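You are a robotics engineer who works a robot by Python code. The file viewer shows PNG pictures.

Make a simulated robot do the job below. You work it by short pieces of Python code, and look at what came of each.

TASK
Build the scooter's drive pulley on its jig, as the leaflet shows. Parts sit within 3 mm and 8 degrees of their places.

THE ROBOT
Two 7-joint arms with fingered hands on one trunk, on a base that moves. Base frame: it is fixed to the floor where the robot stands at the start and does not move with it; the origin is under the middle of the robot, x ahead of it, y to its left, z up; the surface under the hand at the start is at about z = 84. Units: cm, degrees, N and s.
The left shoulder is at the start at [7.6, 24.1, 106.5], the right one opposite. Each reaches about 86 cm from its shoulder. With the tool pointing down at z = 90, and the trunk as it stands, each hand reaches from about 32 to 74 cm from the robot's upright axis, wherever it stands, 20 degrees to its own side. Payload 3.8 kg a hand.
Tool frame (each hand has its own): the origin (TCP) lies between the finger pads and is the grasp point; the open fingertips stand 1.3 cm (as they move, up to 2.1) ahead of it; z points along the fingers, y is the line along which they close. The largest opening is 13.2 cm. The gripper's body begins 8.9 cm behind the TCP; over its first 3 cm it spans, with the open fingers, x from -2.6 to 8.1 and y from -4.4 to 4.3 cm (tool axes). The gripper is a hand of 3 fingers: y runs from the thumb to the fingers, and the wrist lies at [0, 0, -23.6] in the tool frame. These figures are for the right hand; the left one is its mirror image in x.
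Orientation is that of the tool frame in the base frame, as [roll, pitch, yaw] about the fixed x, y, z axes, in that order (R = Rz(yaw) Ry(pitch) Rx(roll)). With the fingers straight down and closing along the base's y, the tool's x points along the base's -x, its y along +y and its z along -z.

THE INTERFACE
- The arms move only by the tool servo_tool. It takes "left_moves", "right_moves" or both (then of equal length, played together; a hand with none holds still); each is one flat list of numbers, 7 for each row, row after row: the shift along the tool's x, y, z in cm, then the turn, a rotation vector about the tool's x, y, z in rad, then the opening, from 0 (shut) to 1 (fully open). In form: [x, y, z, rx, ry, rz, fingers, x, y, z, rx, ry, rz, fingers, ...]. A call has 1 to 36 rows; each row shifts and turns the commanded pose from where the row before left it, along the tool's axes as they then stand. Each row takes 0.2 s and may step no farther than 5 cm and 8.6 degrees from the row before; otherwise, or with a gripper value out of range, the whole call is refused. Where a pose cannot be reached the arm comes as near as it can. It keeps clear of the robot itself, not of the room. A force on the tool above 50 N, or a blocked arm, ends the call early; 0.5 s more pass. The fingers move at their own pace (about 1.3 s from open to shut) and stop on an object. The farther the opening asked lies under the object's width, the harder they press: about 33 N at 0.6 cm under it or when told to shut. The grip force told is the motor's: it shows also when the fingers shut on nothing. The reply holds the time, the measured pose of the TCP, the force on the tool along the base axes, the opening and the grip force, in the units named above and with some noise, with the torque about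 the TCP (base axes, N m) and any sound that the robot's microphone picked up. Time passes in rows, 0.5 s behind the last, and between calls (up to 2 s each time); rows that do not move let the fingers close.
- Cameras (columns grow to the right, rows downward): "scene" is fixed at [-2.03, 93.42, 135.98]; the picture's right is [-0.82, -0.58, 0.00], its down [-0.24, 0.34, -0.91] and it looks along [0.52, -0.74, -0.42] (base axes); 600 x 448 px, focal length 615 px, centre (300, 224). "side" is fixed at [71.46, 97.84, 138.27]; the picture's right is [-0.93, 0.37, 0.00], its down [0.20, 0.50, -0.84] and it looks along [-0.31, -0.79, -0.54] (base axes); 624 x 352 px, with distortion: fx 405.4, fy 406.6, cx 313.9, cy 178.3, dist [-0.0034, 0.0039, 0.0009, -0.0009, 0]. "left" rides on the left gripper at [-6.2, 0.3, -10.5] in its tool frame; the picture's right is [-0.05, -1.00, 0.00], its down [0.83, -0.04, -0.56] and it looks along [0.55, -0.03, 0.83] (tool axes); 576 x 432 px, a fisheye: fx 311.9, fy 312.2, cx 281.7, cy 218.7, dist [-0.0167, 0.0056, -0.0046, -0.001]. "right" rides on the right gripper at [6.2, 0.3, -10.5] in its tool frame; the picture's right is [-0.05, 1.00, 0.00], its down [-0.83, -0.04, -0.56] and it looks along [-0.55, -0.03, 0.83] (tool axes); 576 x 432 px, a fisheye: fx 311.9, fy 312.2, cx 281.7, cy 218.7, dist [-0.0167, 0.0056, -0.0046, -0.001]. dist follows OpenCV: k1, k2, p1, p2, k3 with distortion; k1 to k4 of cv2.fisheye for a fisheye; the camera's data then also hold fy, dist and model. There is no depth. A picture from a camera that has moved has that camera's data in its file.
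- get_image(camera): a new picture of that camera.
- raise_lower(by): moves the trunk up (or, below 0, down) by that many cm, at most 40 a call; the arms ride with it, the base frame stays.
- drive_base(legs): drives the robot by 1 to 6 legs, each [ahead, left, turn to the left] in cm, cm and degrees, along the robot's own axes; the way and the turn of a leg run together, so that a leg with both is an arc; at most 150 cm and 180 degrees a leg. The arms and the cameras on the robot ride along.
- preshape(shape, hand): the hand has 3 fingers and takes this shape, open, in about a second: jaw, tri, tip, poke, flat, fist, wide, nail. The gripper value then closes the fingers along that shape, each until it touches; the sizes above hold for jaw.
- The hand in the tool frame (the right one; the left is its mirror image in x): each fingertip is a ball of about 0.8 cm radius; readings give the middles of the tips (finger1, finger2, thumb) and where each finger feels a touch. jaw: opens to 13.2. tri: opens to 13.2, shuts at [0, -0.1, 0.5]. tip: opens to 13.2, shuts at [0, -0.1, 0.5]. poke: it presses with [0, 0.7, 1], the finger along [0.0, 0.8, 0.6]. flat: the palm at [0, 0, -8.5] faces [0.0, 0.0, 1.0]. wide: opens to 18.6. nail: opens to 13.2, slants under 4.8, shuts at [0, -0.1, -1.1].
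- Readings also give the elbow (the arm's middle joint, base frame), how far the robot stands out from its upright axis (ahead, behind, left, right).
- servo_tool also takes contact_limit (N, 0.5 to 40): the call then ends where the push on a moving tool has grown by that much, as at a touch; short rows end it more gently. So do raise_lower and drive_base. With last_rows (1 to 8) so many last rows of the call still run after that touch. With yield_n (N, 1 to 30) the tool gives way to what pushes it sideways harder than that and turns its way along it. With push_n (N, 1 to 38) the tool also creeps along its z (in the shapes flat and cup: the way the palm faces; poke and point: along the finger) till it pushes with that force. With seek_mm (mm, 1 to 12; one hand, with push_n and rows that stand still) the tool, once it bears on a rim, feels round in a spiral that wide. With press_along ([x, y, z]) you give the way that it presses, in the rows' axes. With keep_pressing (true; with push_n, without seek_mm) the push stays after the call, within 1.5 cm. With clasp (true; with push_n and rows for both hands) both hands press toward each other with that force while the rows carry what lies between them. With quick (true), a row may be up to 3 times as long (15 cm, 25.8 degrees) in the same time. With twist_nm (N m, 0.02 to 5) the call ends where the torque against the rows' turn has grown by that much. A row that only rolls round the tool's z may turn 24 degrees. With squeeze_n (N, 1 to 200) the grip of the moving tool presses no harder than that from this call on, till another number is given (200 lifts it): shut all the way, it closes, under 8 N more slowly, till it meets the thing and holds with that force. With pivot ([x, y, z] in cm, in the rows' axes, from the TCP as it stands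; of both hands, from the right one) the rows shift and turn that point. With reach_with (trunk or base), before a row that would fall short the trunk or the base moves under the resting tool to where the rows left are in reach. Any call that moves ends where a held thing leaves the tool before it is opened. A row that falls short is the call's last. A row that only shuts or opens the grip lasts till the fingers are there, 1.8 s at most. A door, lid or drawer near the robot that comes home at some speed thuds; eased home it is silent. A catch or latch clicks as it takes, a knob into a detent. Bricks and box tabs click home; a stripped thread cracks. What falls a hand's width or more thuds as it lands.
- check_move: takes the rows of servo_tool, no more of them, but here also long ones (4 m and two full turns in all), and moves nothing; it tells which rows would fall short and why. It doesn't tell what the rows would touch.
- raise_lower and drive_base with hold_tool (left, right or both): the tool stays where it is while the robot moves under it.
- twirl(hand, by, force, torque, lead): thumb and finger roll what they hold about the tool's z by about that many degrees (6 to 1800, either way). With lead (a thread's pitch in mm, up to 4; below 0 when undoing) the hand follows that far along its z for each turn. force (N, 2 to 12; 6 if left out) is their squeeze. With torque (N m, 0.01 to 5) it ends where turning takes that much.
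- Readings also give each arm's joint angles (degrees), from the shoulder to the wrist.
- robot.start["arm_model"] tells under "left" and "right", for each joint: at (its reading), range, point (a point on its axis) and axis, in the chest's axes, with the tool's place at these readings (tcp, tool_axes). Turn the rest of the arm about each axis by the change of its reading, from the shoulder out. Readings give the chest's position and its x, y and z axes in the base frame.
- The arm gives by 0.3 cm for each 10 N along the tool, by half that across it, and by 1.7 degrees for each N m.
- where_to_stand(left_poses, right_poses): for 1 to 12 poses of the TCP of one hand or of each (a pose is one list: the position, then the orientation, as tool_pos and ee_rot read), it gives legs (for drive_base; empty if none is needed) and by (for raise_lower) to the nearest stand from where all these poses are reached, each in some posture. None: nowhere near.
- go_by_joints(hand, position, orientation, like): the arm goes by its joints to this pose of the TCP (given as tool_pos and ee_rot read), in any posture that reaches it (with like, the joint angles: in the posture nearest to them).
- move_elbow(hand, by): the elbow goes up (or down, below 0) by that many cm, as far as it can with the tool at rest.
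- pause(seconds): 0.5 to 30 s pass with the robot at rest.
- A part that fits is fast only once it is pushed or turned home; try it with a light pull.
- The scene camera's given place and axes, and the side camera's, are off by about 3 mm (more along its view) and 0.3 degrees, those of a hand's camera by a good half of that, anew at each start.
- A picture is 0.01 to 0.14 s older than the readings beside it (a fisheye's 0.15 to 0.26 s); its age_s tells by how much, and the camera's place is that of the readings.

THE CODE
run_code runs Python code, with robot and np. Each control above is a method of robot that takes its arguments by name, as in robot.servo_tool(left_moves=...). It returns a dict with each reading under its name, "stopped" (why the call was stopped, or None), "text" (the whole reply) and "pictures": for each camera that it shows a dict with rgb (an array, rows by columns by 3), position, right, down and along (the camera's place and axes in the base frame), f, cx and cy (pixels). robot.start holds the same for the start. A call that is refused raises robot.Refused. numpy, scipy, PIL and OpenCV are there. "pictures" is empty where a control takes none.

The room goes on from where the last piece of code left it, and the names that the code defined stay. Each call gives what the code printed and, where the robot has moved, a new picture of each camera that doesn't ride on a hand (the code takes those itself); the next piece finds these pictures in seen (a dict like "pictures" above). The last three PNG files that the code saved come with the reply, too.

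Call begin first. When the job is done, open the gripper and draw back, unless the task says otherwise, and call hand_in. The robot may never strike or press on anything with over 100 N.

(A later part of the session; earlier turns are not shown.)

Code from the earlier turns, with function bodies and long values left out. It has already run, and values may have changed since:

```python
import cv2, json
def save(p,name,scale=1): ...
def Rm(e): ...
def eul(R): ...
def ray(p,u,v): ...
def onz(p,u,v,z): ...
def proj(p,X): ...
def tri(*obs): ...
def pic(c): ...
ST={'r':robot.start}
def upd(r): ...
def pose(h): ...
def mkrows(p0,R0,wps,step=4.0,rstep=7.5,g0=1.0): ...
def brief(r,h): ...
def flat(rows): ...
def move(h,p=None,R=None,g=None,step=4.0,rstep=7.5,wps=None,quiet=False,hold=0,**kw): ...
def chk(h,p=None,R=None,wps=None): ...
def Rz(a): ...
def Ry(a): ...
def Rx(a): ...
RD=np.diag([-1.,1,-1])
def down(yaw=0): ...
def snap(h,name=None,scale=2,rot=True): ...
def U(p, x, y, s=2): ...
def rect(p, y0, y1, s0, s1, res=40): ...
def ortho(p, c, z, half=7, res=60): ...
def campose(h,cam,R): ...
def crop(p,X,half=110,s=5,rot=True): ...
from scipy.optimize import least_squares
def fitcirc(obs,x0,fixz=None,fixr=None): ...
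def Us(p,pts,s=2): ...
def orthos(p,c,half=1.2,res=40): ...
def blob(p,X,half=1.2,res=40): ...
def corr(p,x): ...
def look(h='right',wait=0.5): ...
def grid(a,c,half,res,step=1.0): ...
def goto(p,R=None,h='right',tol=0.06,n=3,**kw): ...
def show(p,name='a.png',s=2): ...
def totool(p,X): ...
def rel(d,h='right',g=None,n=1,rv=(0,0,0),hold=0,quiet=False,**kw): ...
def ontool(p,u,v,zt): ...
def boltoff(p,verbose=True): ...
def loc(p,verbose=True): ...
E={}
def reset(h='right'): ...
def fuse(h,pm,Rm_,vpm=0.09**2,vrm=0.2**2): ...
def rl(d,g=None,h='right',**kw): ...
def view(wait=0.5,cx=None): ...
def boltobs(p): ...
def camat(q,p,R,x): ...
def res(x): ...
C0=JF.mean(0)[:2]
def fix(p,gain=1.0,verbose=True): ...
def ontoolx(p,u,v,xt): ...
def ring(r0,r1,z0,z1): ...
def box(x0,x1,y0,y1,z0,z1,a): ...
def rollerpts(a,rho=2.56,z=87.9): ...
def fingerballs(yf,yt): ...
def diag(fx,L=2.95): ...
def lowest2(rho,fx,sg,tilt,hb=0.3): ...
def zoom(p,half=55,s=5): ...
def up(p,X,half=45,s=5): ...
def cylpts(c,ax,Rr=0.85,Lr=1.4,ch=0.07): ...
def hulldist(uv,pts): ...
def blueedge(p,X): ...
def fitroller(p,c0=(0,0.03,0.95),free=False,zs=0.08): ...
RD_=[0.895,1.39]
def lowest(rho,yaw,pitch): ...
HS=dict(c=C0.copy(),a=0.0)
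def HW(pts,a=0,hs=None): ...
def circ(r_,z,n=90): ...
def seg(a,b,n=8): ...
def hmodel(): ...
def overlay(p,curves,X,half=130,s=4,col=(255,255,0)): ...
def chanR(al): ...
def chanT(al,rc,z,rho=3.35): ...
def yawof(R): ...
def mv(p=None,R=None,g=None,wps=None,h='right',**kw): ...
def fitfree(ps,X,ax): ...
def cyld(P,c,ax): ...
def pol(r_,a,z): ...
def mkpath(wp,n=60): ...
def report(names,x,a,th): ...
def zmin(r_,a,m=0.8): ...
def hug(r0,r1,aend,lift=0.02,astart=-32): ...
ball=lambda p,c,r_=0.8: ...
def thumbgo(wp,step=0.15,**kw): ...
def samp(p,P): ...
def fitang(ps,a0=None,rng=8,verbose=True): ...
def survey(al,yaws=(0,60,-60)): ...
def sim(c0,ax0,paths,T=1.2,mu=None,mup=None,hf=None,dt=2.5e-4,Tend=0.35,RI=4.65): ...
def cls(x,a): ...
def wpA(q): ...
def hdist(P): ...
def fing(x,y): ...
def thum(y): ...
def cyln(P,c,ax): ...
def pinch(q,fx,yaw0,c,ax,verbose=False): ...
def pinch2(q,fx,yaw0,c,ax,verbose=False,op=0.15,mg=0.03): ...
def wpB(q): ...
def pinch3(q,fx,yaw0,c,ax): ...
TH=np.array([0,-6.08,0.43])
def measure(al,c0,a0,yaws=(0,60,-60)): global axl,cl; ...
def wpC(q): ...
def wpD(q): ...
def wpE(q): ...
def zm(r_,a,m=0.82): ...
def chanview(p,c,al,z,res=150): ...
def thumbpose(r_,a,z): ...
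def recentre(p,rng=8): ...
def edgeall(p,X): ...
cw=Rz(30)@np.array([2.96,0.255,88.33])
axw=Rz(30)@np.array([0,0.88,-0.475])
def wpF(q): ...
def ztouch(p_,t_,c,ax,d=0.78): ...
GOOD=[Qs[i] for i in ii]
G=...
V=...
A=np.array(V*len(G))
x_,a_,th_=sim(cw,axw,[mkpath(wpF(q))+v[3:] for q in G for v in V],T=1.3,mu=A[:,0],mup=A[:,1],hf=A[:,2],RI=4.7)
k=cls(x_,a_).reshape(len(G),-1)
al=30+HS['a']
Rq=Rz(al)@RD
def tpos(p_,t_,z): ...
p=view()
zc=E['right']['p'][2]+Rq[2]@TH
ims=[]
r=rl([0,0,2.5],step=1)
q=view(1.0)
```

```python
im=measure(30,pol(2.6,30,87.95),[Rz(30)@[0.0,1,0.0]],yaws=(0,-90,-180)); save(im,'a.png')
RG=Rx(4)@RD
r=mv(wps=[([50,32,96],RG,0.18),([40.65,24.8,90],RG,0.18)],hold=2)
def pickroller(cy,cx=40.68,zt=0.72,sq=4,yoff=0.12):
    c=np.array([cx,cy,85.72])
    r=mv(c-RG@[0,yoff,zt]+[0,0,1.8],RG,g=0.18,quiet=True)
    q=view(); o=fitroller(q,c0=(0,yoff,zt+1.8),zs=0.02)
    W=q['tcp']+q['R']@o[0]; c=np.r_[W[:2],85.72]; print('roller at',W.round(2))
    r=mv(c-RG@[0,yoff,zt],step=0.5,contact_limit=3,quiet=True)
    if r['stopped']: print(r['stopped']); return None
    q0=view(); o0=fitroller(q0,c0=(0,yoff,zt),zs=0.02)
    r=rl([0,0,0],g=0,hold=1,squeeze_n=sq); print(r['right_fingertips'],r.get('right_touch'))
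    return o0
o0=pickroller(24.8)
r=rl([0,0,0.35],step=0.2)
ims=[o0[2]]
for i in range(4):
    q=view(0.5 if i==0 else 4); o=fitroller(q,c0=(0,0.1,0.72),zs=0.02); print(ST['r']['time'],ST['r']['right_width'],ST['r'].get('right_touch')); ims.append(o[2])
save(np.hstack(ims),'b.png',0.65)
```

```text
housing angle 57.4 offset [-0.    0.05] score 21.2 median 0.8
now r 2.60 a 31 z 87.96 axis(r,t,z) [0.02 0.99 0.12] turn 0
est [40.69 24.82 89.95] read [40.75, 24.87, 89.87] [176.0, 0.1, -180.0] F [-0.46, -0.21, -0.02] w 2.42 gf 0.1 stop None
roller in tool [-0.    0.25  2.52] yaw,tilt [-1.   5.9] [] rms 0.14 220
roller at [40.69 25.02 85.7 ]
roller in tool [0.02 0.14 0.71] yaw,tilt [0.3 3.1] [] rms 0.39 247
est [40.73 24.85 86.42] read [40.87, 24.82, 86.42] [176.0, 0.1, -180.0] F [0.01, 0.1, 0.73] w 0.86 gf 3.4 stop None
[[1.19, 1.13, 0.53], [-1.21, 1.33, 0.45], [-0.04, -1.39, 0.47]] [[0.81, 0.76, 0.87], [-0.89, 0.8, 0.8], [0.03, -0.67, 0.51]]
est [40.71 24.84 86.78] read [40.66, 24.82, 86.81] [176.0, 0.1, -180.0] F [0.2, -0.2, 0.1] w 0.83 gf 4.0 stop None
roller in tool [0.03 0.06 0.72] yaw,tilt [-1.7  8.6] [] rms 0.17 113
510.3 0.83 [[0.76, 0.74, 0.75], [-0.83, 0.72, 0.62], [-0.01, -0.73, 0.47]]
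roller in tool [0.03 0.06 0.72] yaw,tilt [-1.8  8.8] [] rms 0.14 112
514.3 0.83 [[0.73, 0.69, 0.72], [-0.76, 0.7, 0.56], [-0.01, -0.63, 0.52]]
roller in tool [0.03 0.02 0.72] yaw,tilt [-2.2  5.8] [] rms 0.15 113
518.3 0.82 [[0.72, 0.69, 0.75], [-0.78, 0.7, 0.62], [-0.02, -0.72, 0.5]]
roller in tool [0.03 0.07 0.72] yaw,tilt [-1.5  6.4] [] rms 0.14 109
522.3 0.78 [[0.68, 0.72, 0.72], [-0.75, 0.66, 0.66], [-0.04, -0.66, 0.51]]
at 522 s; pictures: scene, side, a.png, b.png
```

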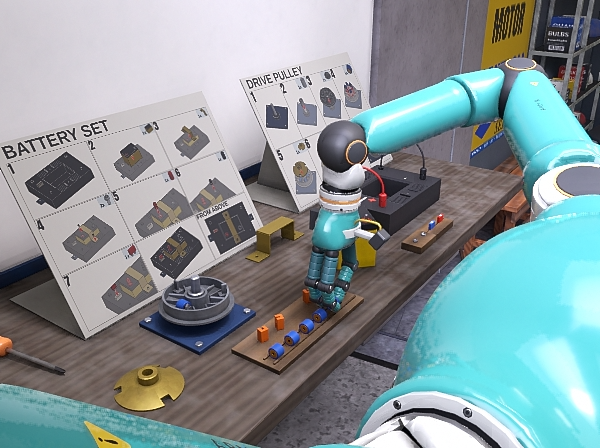

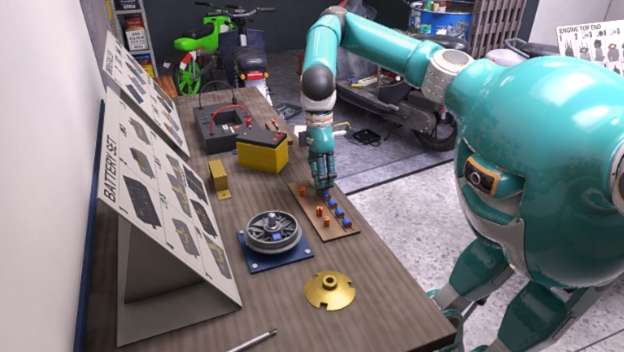

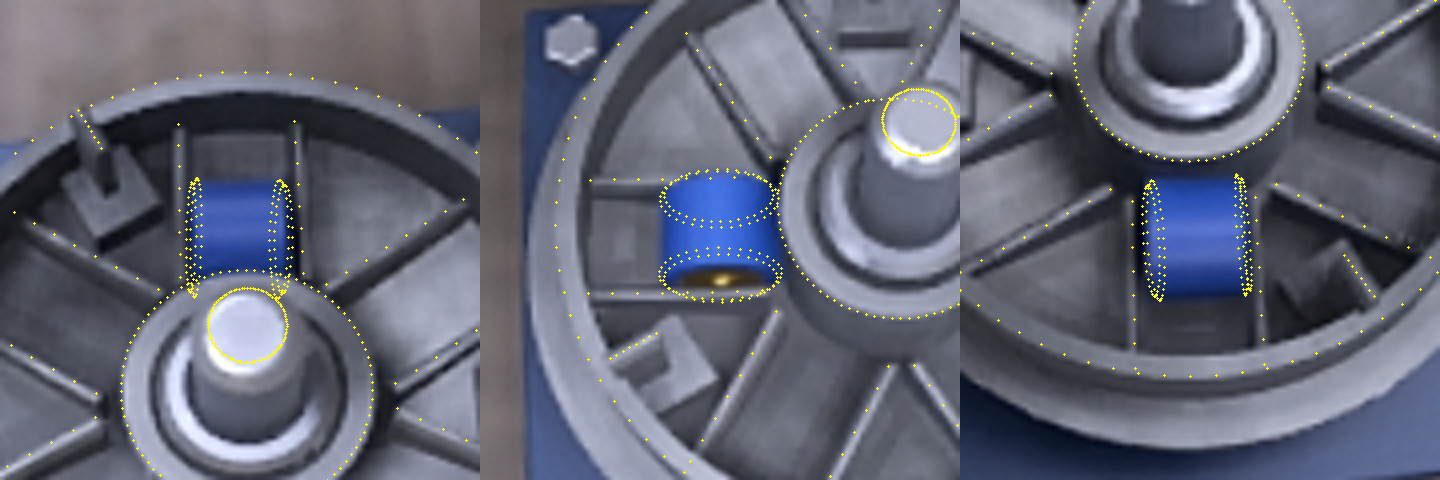

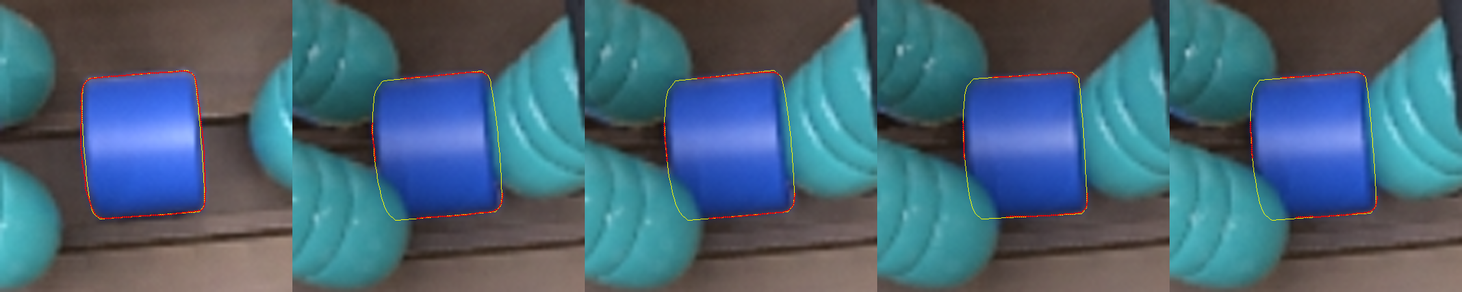

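```python
def fitroller(p,c0=(0,0.1,0.72),zs=0.02,tilt0=4,verbose=True):
    W=lambda t:p['tcp']+p['R']@np.array(t)
    pts,a,tocrop=blueedge(p,W(c0))
    def model(x): return proj(p,cylpts(W(x[:3]),p['R']@np.array([np.tan(x[3]),1,np.tan(x[4])]),*RD_))
    def res(x): return np.r_[hulldist(model(x),pts)[0],(x[2]-c0[2])/zs*3,x[3]/0.1,0,0]
    x0=np.r_[c0,0]; tl=np.radians(tilt0)
    s=least_squares(lambda x:res(np.r_[x,tl]),x0,loss='soft_l1',f_scale=0.5,x_scale=0.1); x=np.r_[s.x,tl]
    uv=model(x); _,h=hulldist(uv,pts); a=a.copy()
    cv2.polylines(a,[tocrop(uv[h.vertices]).round().astype(np.int32)],True,(255,255,0),1)
    for q in tocrop(pts).round().astype(int): cv2.circle(a,tuple(q.tolist()),1,(255,0,0),-1)
    if verbose: print('roller in tool',x[:3].round(2),'yaw',np.degrees(x[3]).round(1),'rms',np.sqrt(np.mean(s.fun[:-4]**2)).round(2),len(pts))
    ax=np.array([np.tan(x[3]),1,np.tan(x[4])])
    return x[:3],ax/np.linalg.norm(ax),a[::-1,::-1].copy()
def chanR(al):
    ccw=(al%120)==30
    return Rz(al+HS['a'])@Ry(-5)@(np.eye(3) if ccw else Rz(180))@Rx(4)@RD
r=rl([0,0,-0.35],step=0.2,quiet=True); r=rl([0,0,0],g=0.18,hold=1,quiet=True)
q=view(); o=fitroller(q); yy=(q['tcp']+q['R']@o[0])[1]
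HS['c']=C0.copy()
def carry(al,rc=np.array([0.02,0.08,0.72])):
    t=chanT(al,rc,93.7); p0=E['right']['p']
    r=mv(wps=[(p0+[0,0,2],None,None),(np.r_[p0[:2]+[2,1],94.5],None,None),(t,chanR(al),None),(chanT(al,rc,90.6),None,None)],step=3)
    return r
def check(al,name='a.png'):
    p=view(); recentre(p,4); o=fitroller(p); W=p['tcp']+p['R']@o[0]
    loc_=Rz(-al-HS['a'])@(W-np.r_[HS['c'],0]); axl_=Rz(-al-HS['a'])@p['R']@o[1]
    print('in channel frame',loc_.round(2),'axis',axl_.round(2),'width',ST['r']['right_width'])
    lines=[HW(seg([1.95,sg*0.91,87.96],[4.5,sg*0.91,87.96],16),al) for sg in (1,-1)]
    return p,o,overlay(p,hmodel()+lines+[cylpts(W,p['R']@o[1],*RD_)[::3]],W,90,4)
o0=pickroller(yy)
al=90
r=carry(al)
p,o,im=check(al); save(im,'a.png',1.4)
```

```text
roller in tool [0.01 0.06 0.72] yaw -2.8 rms 0.43 247
roller in tool [-0.05 -0.03  2.52] yaw -2.7 rms 0.32 219
roller at [40.72 24.91 85.71]
roller in tool [0.07 0.14 0.72] yaw -1.4 rms 0.38 247
est [40.74 24.75 86.42] read [40.8, 24.82, 86.44] [176.0, 0.1, -180.0] F [0.27, 0.11, 1.17] w 0.68 gf 3.7 stop None
[[1.2, 1.44, 0.64], [-1.22, 1.35, 0.6], [-0.04, -1.26, 0.51]] [[0.83, 1.0, 1.06], [-0.86, 0.94, 0.65], [-0.03, -0.53, 0.48]]
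est [53.27 39.89 91.24] read [53.22, 39.89, 91.13] [176.0, -4.9, 147.6] F [0.8, 0.6, 0.1] w 0.6 gf 4.1 stop None
housing angle 56.0 offset [0.06 0.02] score 4.4 median 2.5
roller in tool [0.09 0.2  0.7 ] yaw 1.9 rms 0.74 100
in channel frame [3.490e+00 3.000e-02 9.057e+01] axis [ 0.06 -1.    0.  ] width 0.69
at 532 s; pictures: scene, side, a.png
```

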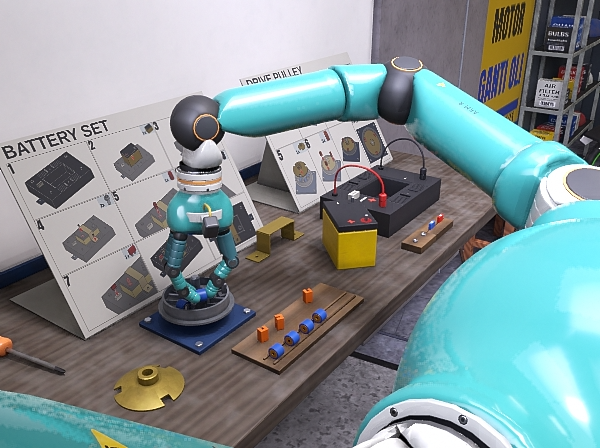

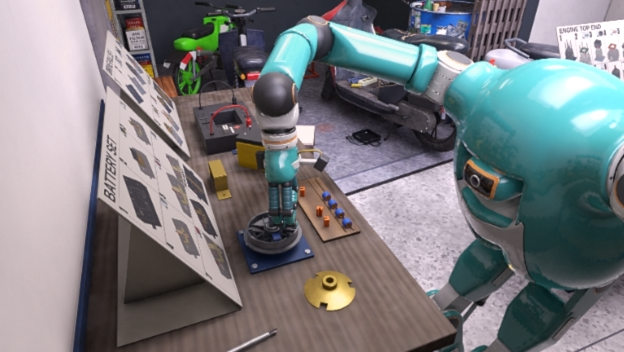

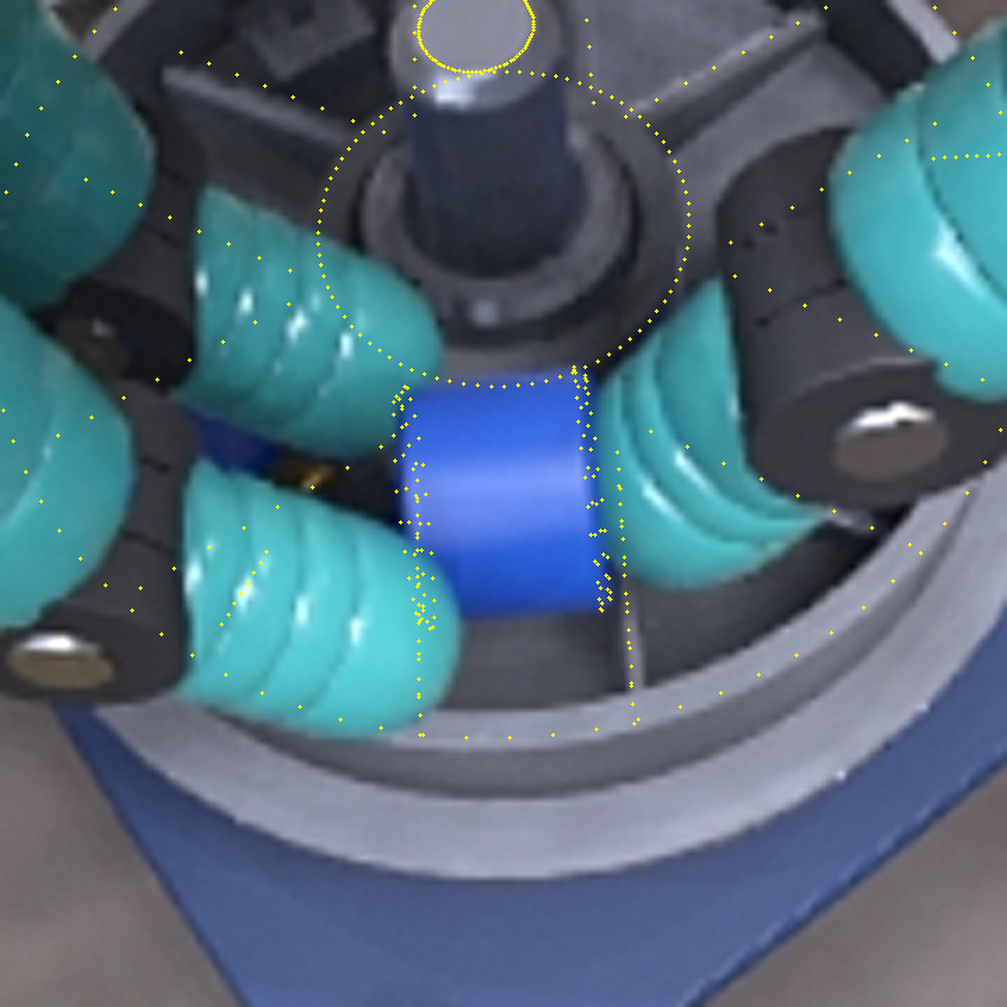

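```python
import inspect
HS['a']=57.4; HS['c']=C0+[0,0.05]
al=90
p=view(); o=fitroller(p); W=p['tcp']+p['R']@o[0]
loc_=Rz(-al-HS['a'])@(W-np.r_[HS['c'],0]); print(loc_, Rz(-al-HS['a'])@p['R']@o[1])
lines=[HW(seg([1.95,sg*0.91,87.96],[4.5,sg*0.91,87.96],16),al) for sg in (1,-1)]
im=overlay(p,hmodel()+lines+[cylpts(W,p['R']@o[1],*RD_)[::3]],W,110,4)
im2=crop(p,W,110,4)
save(np.hstack([im,im2]),'a.png')
```

```text
roller in tool [0.09 0.21 0.7 ] yaw 1.5 rms 0.75 100
[ 3.41336369e+00 -7.09291157e-02  9.05664390e+01] [ 0.02749392 -0.9996193   0.00231188]
at 533 s; pictures: scene, side, a.png
```

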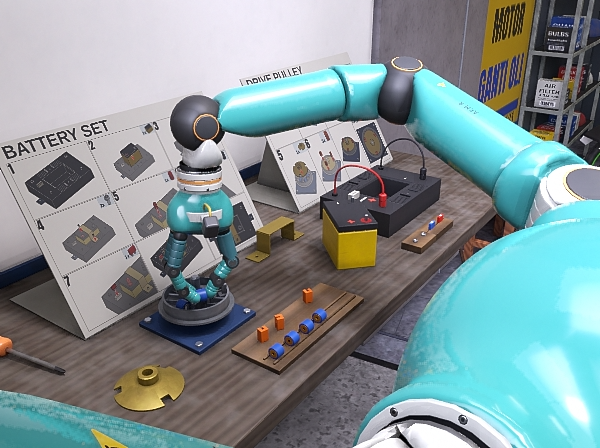

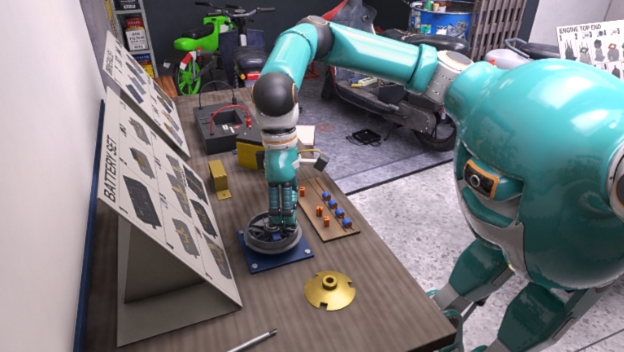

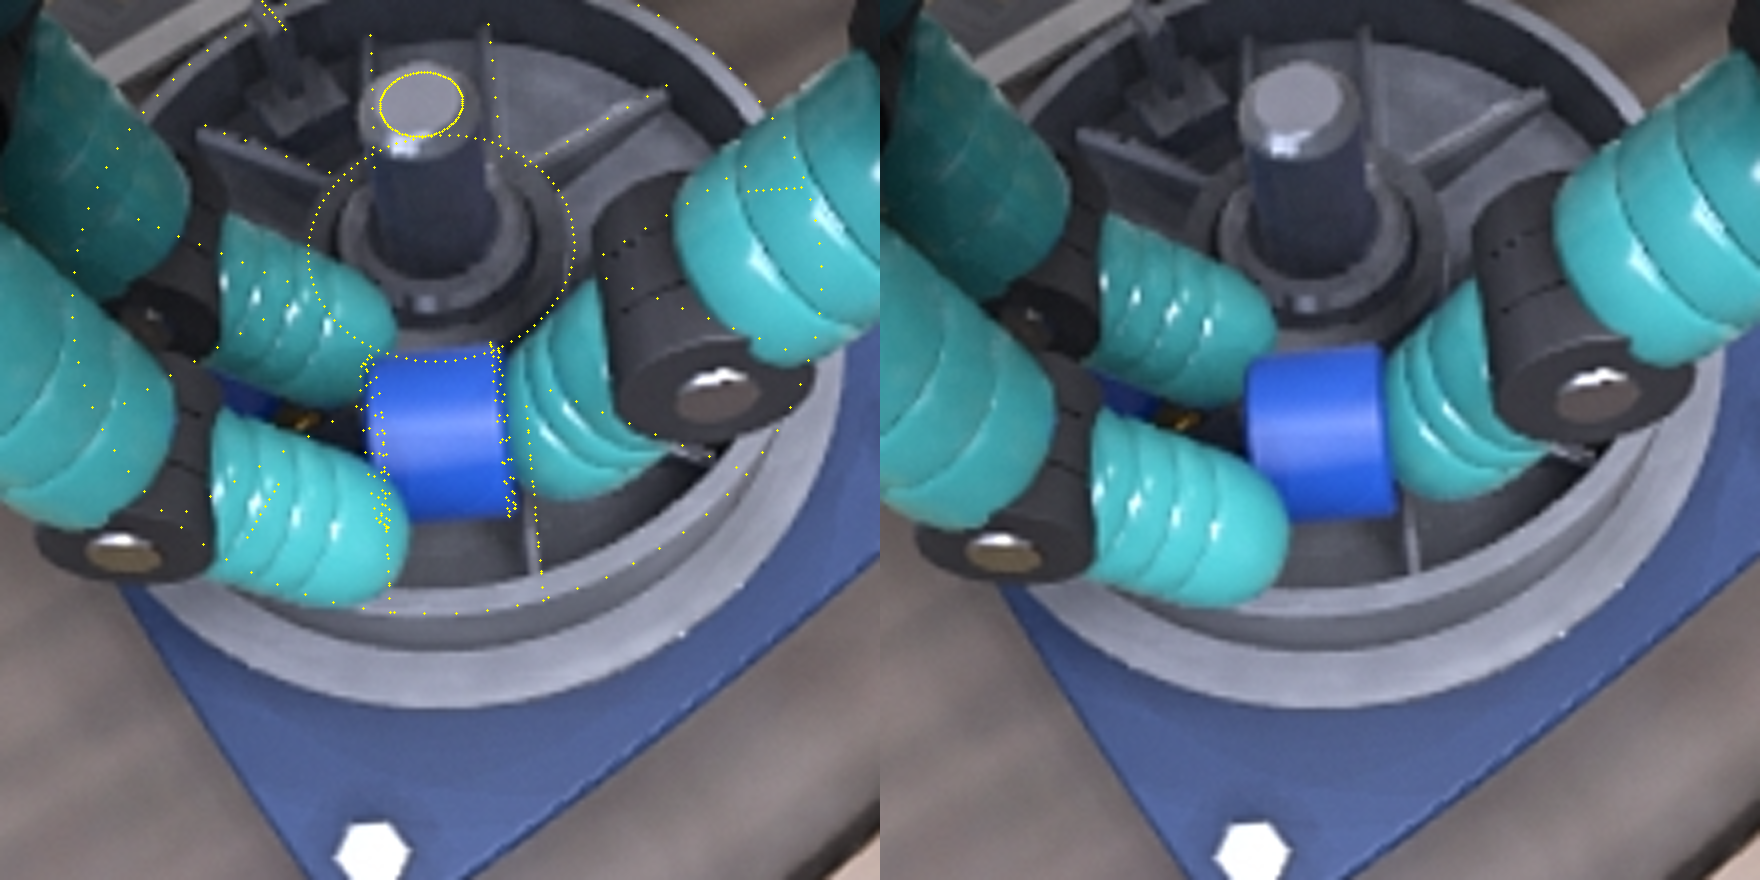

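```python
HS['c']=C0+[0,0.05]+ (Rz(90+57.4)@np.array([0,-0.05,0]))[:2]
rc=o[0].copy(); print(rc)
r=mv(chanT(90,rc,89.9),step=0.4,contact_limit=2.5); print(r['stopped'])
if not r['stopped']:
    r=mv(chanT(90,rc,89.45),step=0.15,contact_limit=2.5,hold=2); print(r['stopped'],r['right_mean force'],r['right_touch'])
p=view(); o=fitroller(p); W=p['tcp']+p['R']@o[0]
loc_=Rz(-al-HS['a'])@(W-np.r_[HS['c'],0]); print(loc_, Rz(-al-HS['a'])@p['R']@o[1])
lines=[HW(seg([1.95,sg*0.91,87.96],[4.5,sg*0.91,87.96],16),al) for sg in (1,-1)]
im=overlay(p,hmodel()+lines+[cylpts(W,p['R']@o[1],*RD_)[::3]],W,110,4)
im2=crop(p,W,110,4)
save(np.hstack([im,im2]),'a.png')
```

```text
[0.08592009 0.20786335 0.69849137]
est [53.27 39.82 90.6 ] read [53.16, 39.77, 90.66] [176.0, -4.9, 147.7] F [0.2, 1.0, -0.6] w 0.69 gf 3.9 stop None
None
est [53.32 39.84 90.23] read [53.34, 39.85, 90.23] [176.0, -4.9, 147.7] F [-0.1, -0.1, 1.6] w 0.63 gf 4.3 stop stopped in row 5 (right hand): the force on the tool changed by as much as was asked; the 
Traceback (most recent call last):
  File "code103", line 5, in <module>
    r=mv(chanT(90,rc,89.45),step=0.15,contact_limit=2.5,hold=2); print(r['stopped'],r['right_mean force'],r['right_touch'])
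                                                                                    ~^^^^^^^^^^^^^^^^^^^^
KeyError: 'right_mean force'
at 535 s; pictures: scene, side
```

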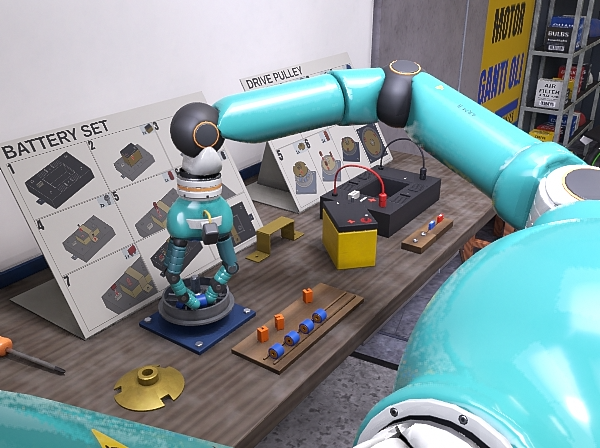

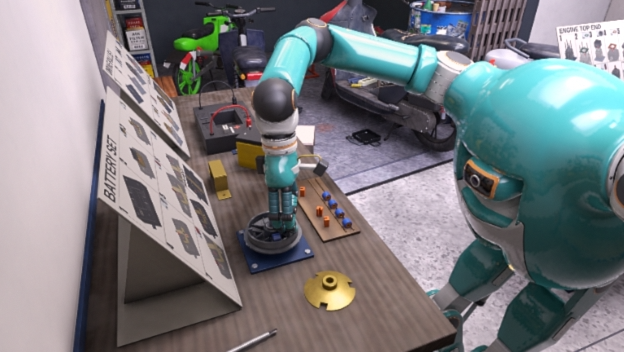

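```python
print(ST['r']['text'])
p=view(); o=fitroller(p); W=p['tcp']+p['R']@o[0]
loc_=Rz(-al-HS['a'])@(W-np.r_[HS['c'],0]); print(loc_, Rz(-al-HS['a'])@p['R']@o[1])
lines=[HW(seg([1.95,sg*0.91,87.96],[4.5,sg*0.91,87.96],16),al) for sg in (1,-1)]
im=overlay(p,hmodel()+lines+[cylpts(W,p['R']@o[1],*RD_)[::3]],W,110,4)
im2=crop(p,W,110,4)
save(np.hstack([im,im2]),'a.png')
```

```text
time: 535.3
left_tool_pos: [36.04, 95.17, 117.62]
left_ee_rot: [180.0, -0.5, -179.9]
left_contact_force: [-0.2, -0.7, -0.1]
left_moment: [0.01, 0.01, -0.02]
left_width: 13.16
left_finger_force: 0.0
left_shape: jaw
left_fingertips: [[-1.25, 7.45, 0.51], [1.22, 7.33, 0.5], [-0.04, -7.56, 0.39]]
left_joint angles: [44.2, 136.1, -0.2, 80.5, -47.7, 112.1, -85.1]
left_elbow: [9.33, 95.2, 128.3]
right_tool_pos: [53.34, 39.85, 90.23]
right_ee_rot: [176.0, -4.9, 147.7]
right_contact_force: [-0.1, -0.1, 1.6]
right_moment: [0.01, 0.04, -0.03]
right_width: 0.63
right_finger_force: 4.3
right_shape: tip
right_fingertips: [[1.14, 1.24, 0.63], [-1.22, 1.35, 0.6], [-0.04, -1.26, 0.51]]
right_touch: [[0.83, 0.88, 0.88], [-0.82, 0.81, 0.59], [-0.03, -0.54, 0.5]]
right_joint angles: [125.8, 55.9, -87.8, 92.0, 109.6, -79.9, 4.0]
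right_elbow: [37.92, 12.58, 116.04]
right joints allow a turn about the tool's z of: [190.0, -180.0]
trunk travel left (down, up): [-36.9, 11.2]
robot x, y, heading: [-0.03, 47.96, 0.4]
stands out: [59.3, 28.0, 55.4, 42.8]
chest position: [4.25, 48.07, 106.81]
chest axes: [[0.8882, 0.0036, -0.4595], [-0.004, 1.0, 0.0], [0.4595, 0.0018, 0.8882]]
stopped in row 5 (right hand): the force on the tool changed by as much as was asked; the commanded pose now lies on the row's line, as far along as the tool got
roller in tool [0.09 0.22 0.7 ] yaw 1.4 rms 0.77 100
[ 3.34601039e+00 -1.51519177e-02  8.95587666e+01] [ 0.02510978 -0.99968248  0.00210476]
at 536 s; pictures: scene, side, a.png
```

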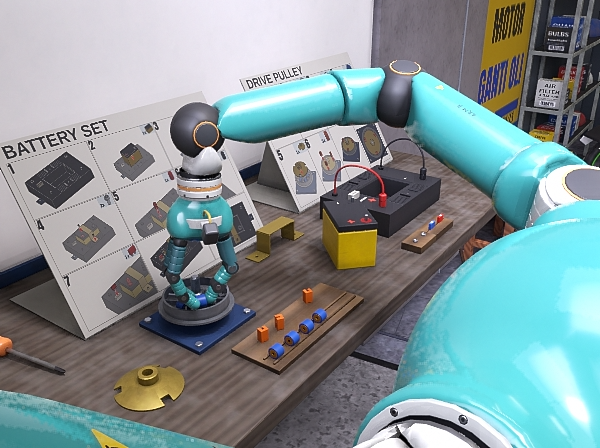

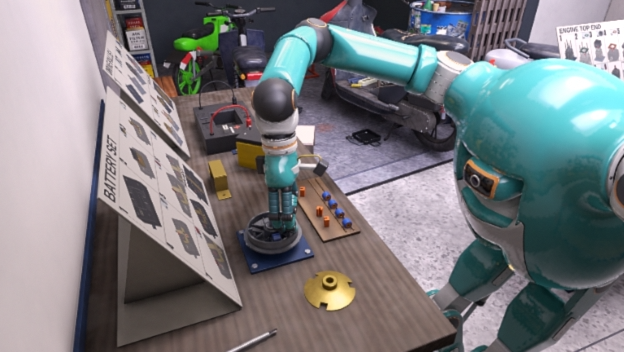

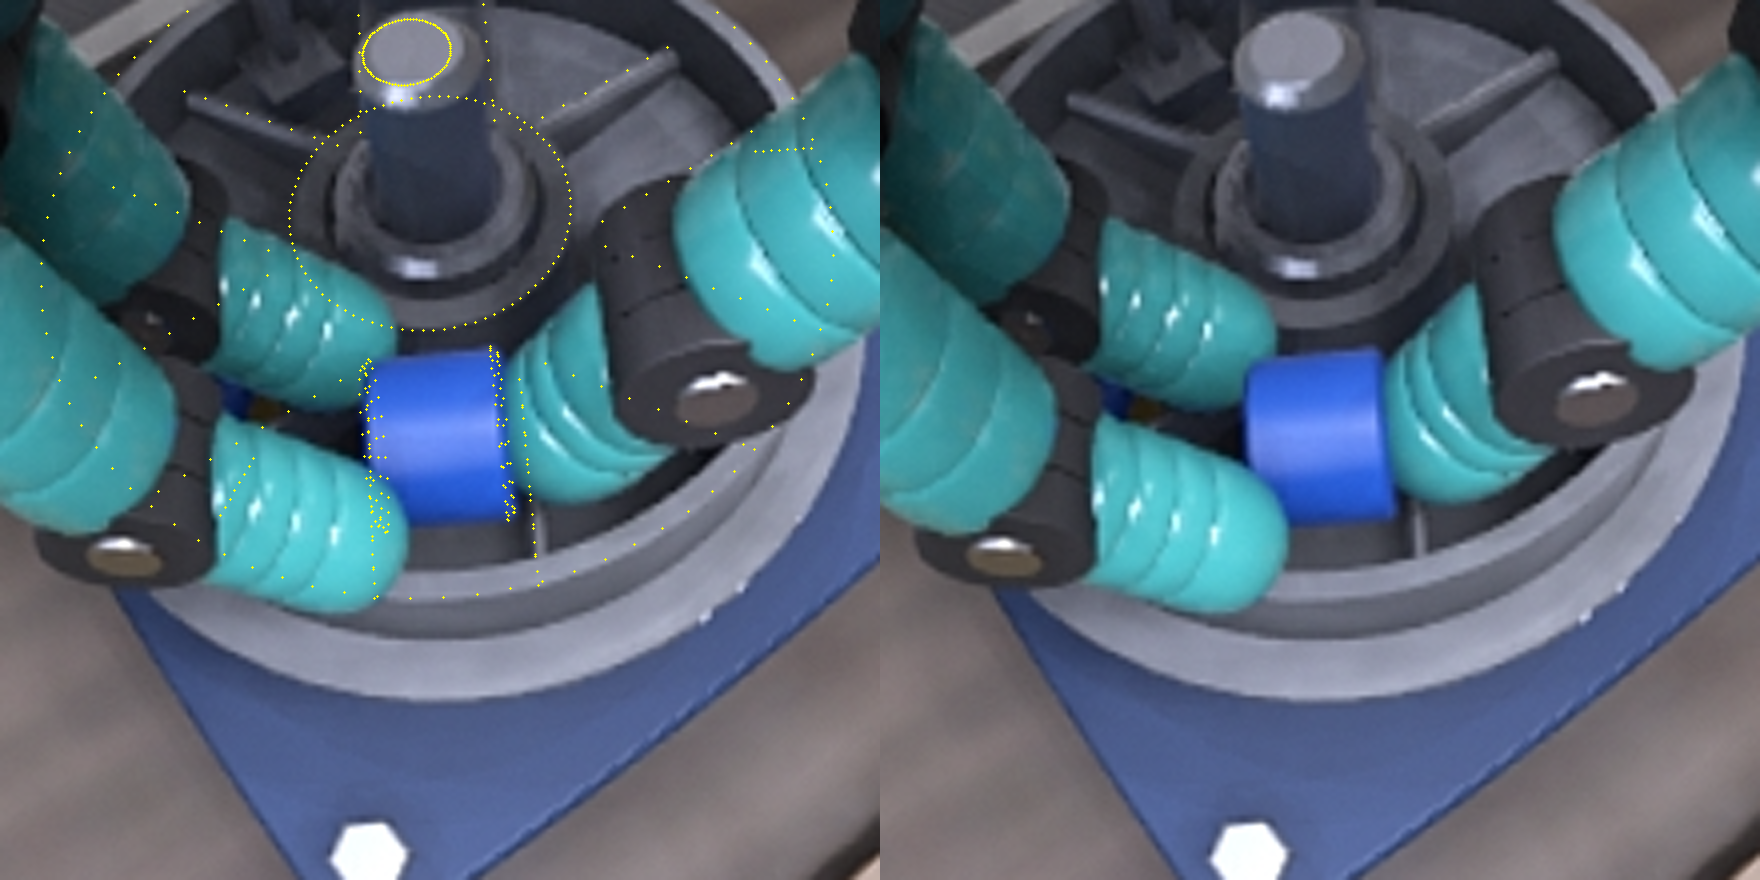

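```python
d=Rz(90+57.4)@np.array([0,0.035,0])
r=rl(d+[0,0,-0.08],hold=3); print(r.get('right_mean force'),r['right_touch'],r['right_fingertips'])
F=np.array(r.get('right_mean force'))
if F[2]>1.0:
    r=rl([0,0,0.12],hold=3); print(r.get('right_mean force'))
r=rl([0,0,0],g=0.17,hold=2); print(r.get('sound'), r['text'][-300:])
p=view()
im=crop(p,W,110,4)
r=rl([0,0,3.5],step=1)
p=view()
save(np.hstack([im,crop(p,W,110,4)]),'a.png')
```

```text
est [53.31 39.82 90.17] read [53.33, 39.85, 90.21] [175.9, -5.0, 147.7] F [-0.1, 0.12, 1.79] w 0.63 gf 4.2 stop None
[-0.1, 0.12, 1.79] [[0.89, 0.97, 0.93], [-0.81, 0.78, 0.66], [-0.03, -0.65, 0.59]] [[1.14, 1.24, 0.63], [-1.22, 1.35, 0.6], [-0.04, -1.26, 0.51]]
est [53.31 39.82 90.27] read [53.34, 39.83, 90.24] [176.0, -4.9, 147.7] F [0.0, 0.23, 1.0] w 0.63 gf 4.4 stop None
[0.0, 0.23, 1.0]
est [53.31 39.82 90.27] read [53.33, 39.84, 90.25] [176.0, -4.9, 147.7] F [-0.17, 0.05, 0.42] w 2.33 gf 0.0 stop None
None ts allow a turn about the tool's z of: [190.0, -180.0]
trunk travel left (down, up): [-36.9, 11.2]
robot x, y, heading: [-0.03, 47.96, 0.4]
stands out: [59.3, 28.0, 55.4, 42.8]
chest position: [4.26, 48.07, 106.81]
chest axes: [[0.8881, 0.0036, -0.4595], [-0.004, 1.0, 0.0], [0.4595, 0.0019, 0.8882]]
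est [53.3  39.82 93.82] read [53.25, 39.81, 93.98] [176.0, -4.9, 147.7] F [0.2, -0.1, 0.1] w 2.04 gf 0.1 stop None
at 542 s; pictures: scene, side, a.png
```

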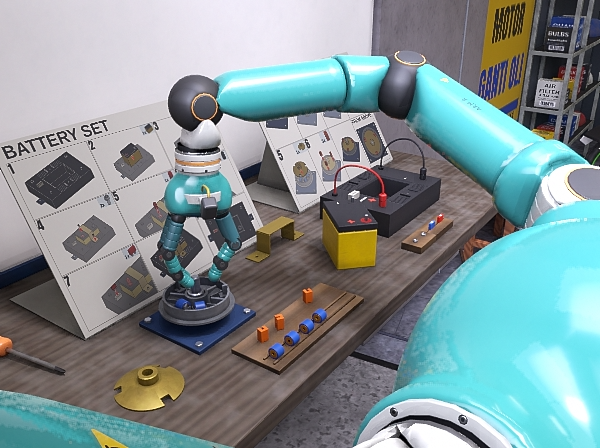

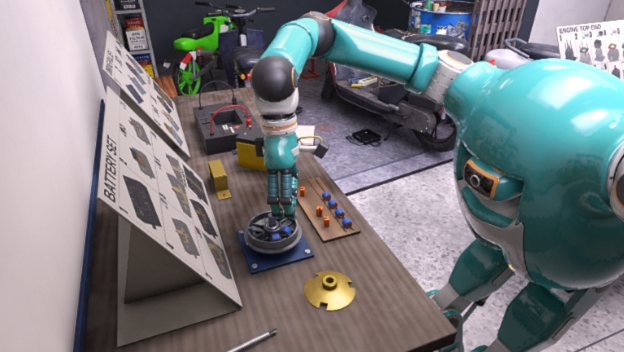

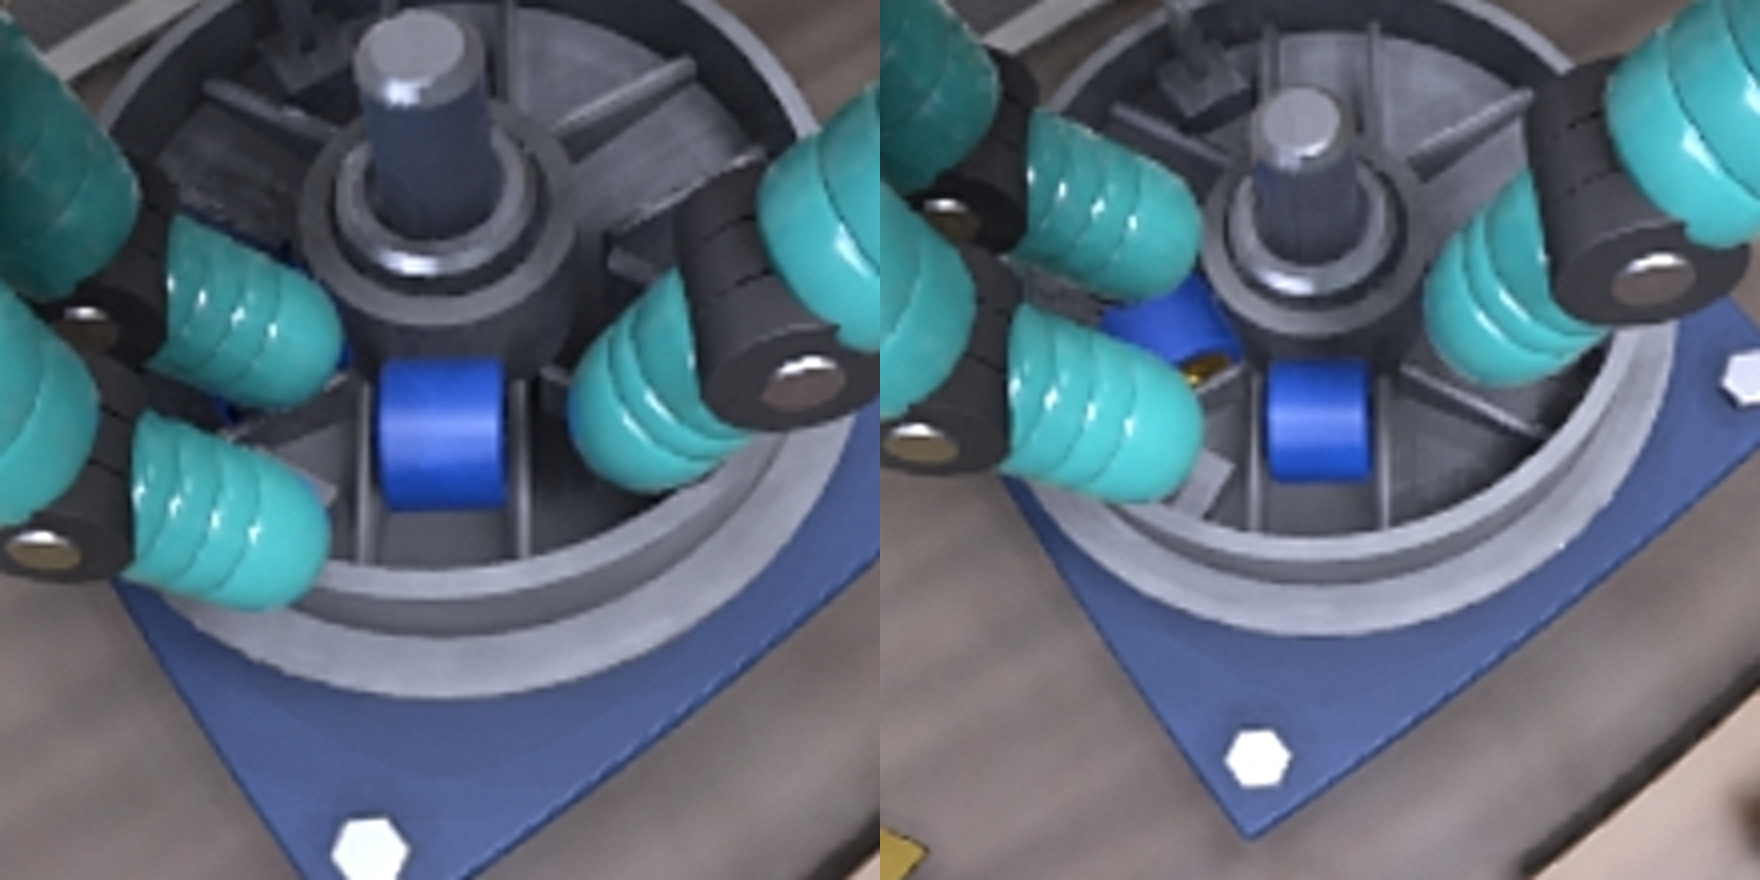

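```python
RCN=np.array([0.05,0.18,0.71])
def prelook(al):
    t=chanT(al,RCN,93.7)
    mv(wps=[(np.r_[E['right']['p'][:2],94.6],None,0.6),(t,chanR(al),0.6),(chanT(al,RCN,91.0),None,0.6)],step=3,quiet=True)
    p=view(); x=recentre(p,5)
    lines=[HW(seg([1.95,sg*0.91,87.96],[4.5,sg*0.91,87.96],16),al) for sg in (1,-1)]
    im=overlay(p,hmodel()+lines,np.r_[C0,88.5],130,3)
    return p,im
p270,im=prelook(270); save(im,'a.png')
```

```text
housing angle 53.7 offset [ 0.05 -0.03] score 24.4 median 1.3
at 544 s; pictures: scene, side, a.png
```

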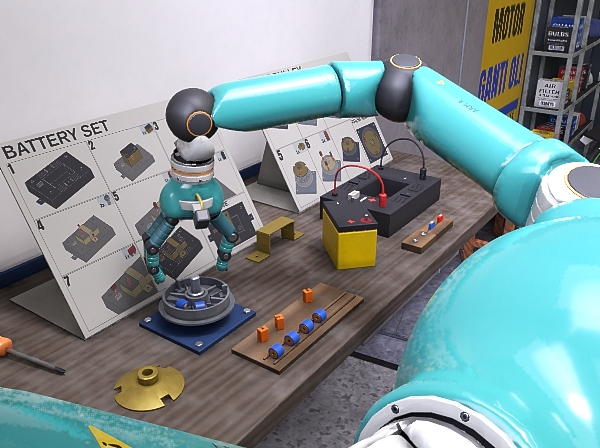

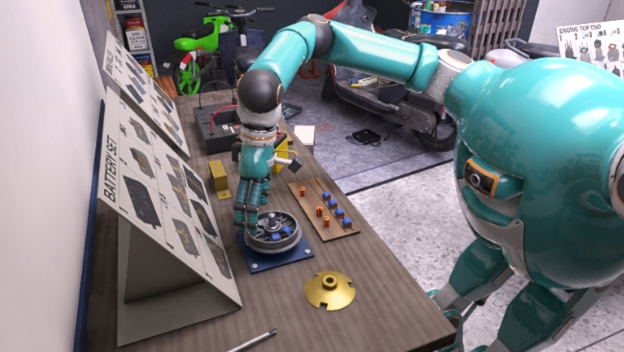

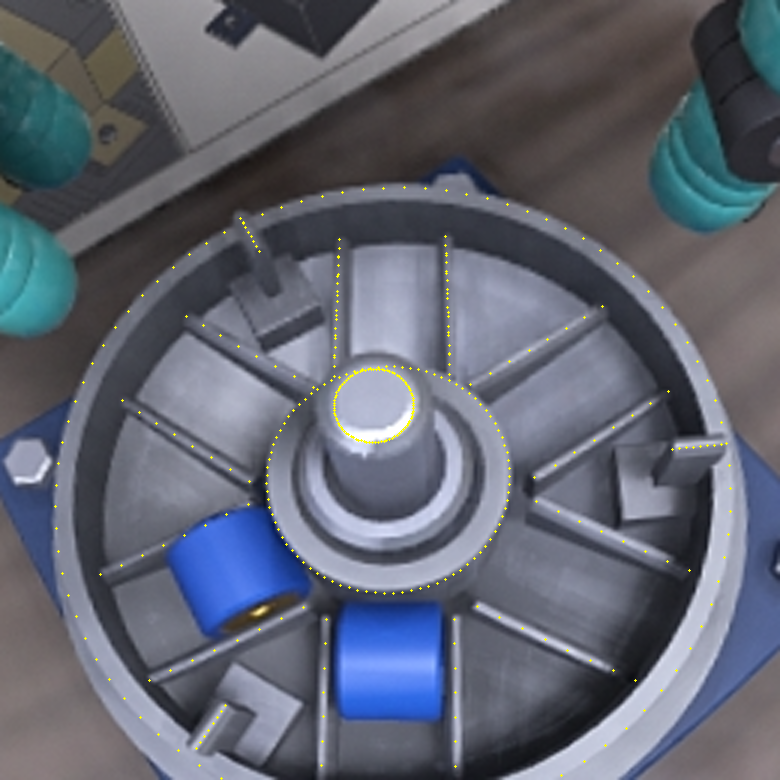

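```python
def gotray(cy):
    p0=E['right']['p']
    mv(wps=[(np.r_[p0[:2],94.8],None,None),(np.array([42,cy,93.5]),RG,0.18)],step=3,quiet=True)
def chk2(al):
    p=view(); o=fitroller(p); W=p['tcp']+p['R']@o[0]
    loc_=Rz(-al-HS['a'])@(W-np.r_[HS['c'],0]); print('chan frame',loc_.round(2), (Rz(-al-HS['a'])@p['R']@o[1]).round(3),'w',ST['r']['right_width'])
    lines=[HW(seg([1.95,sg*0.91,87.96],[4.5,sg*0.91,87.96],16),al) for sg in (1,-1)]
    im=overlay(p,hmodel()+lines+[cylpts(W,p['R']@o[1],*RD_)[::3]],W,110,4)
    return p,o,np.hstack([im,crop(p,W,110,4)])
gotray(28.5)
o0=pickroller(28.5)
if o0 is not None:
    carry(270,RCN); p,o,im=chk2(270); save(im,'a.png')
```

```text
roller in tool [0.09 0.13 2.52] yaw 2.0 rms 0.32 218
roller at [40.59 28.63 85.72]
roller in tool [-0.    0.09  0.72] yaw 1.6 rms 0.35 245
est [40.58 28.46 86.44] read [40.53, 28.47, 86.52] [175.8, -0.2, -180.0] F [-0.18, 0.15, 0.76] w 0.78 gf 3.7 stop None
[[1.11, 1.33, 0.5], [-1.2, 1.34, 0.6], [-0.03, -1.24, 0.43]] [[0.71, 0.7, 0.69], [-0.92, 0.88, 0.86], [-0.09, -0.62, 0.47]]
est [58.73 36.05 91.31] read [58.73, 36.05, 91.32] [176.3, 4.8, 144.0] F [0.8, -0.1, 0.0] w 0.79 gf 4.1 stop None
roller in tool [0.03 0.18 0.71] yaw -2.1 rms 0.58 106
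chan frame [ 3.36  0.   90.61] [0.036 0.999 0.002] w 0.79
at 554 s; pictures: scene, side, a.png
```

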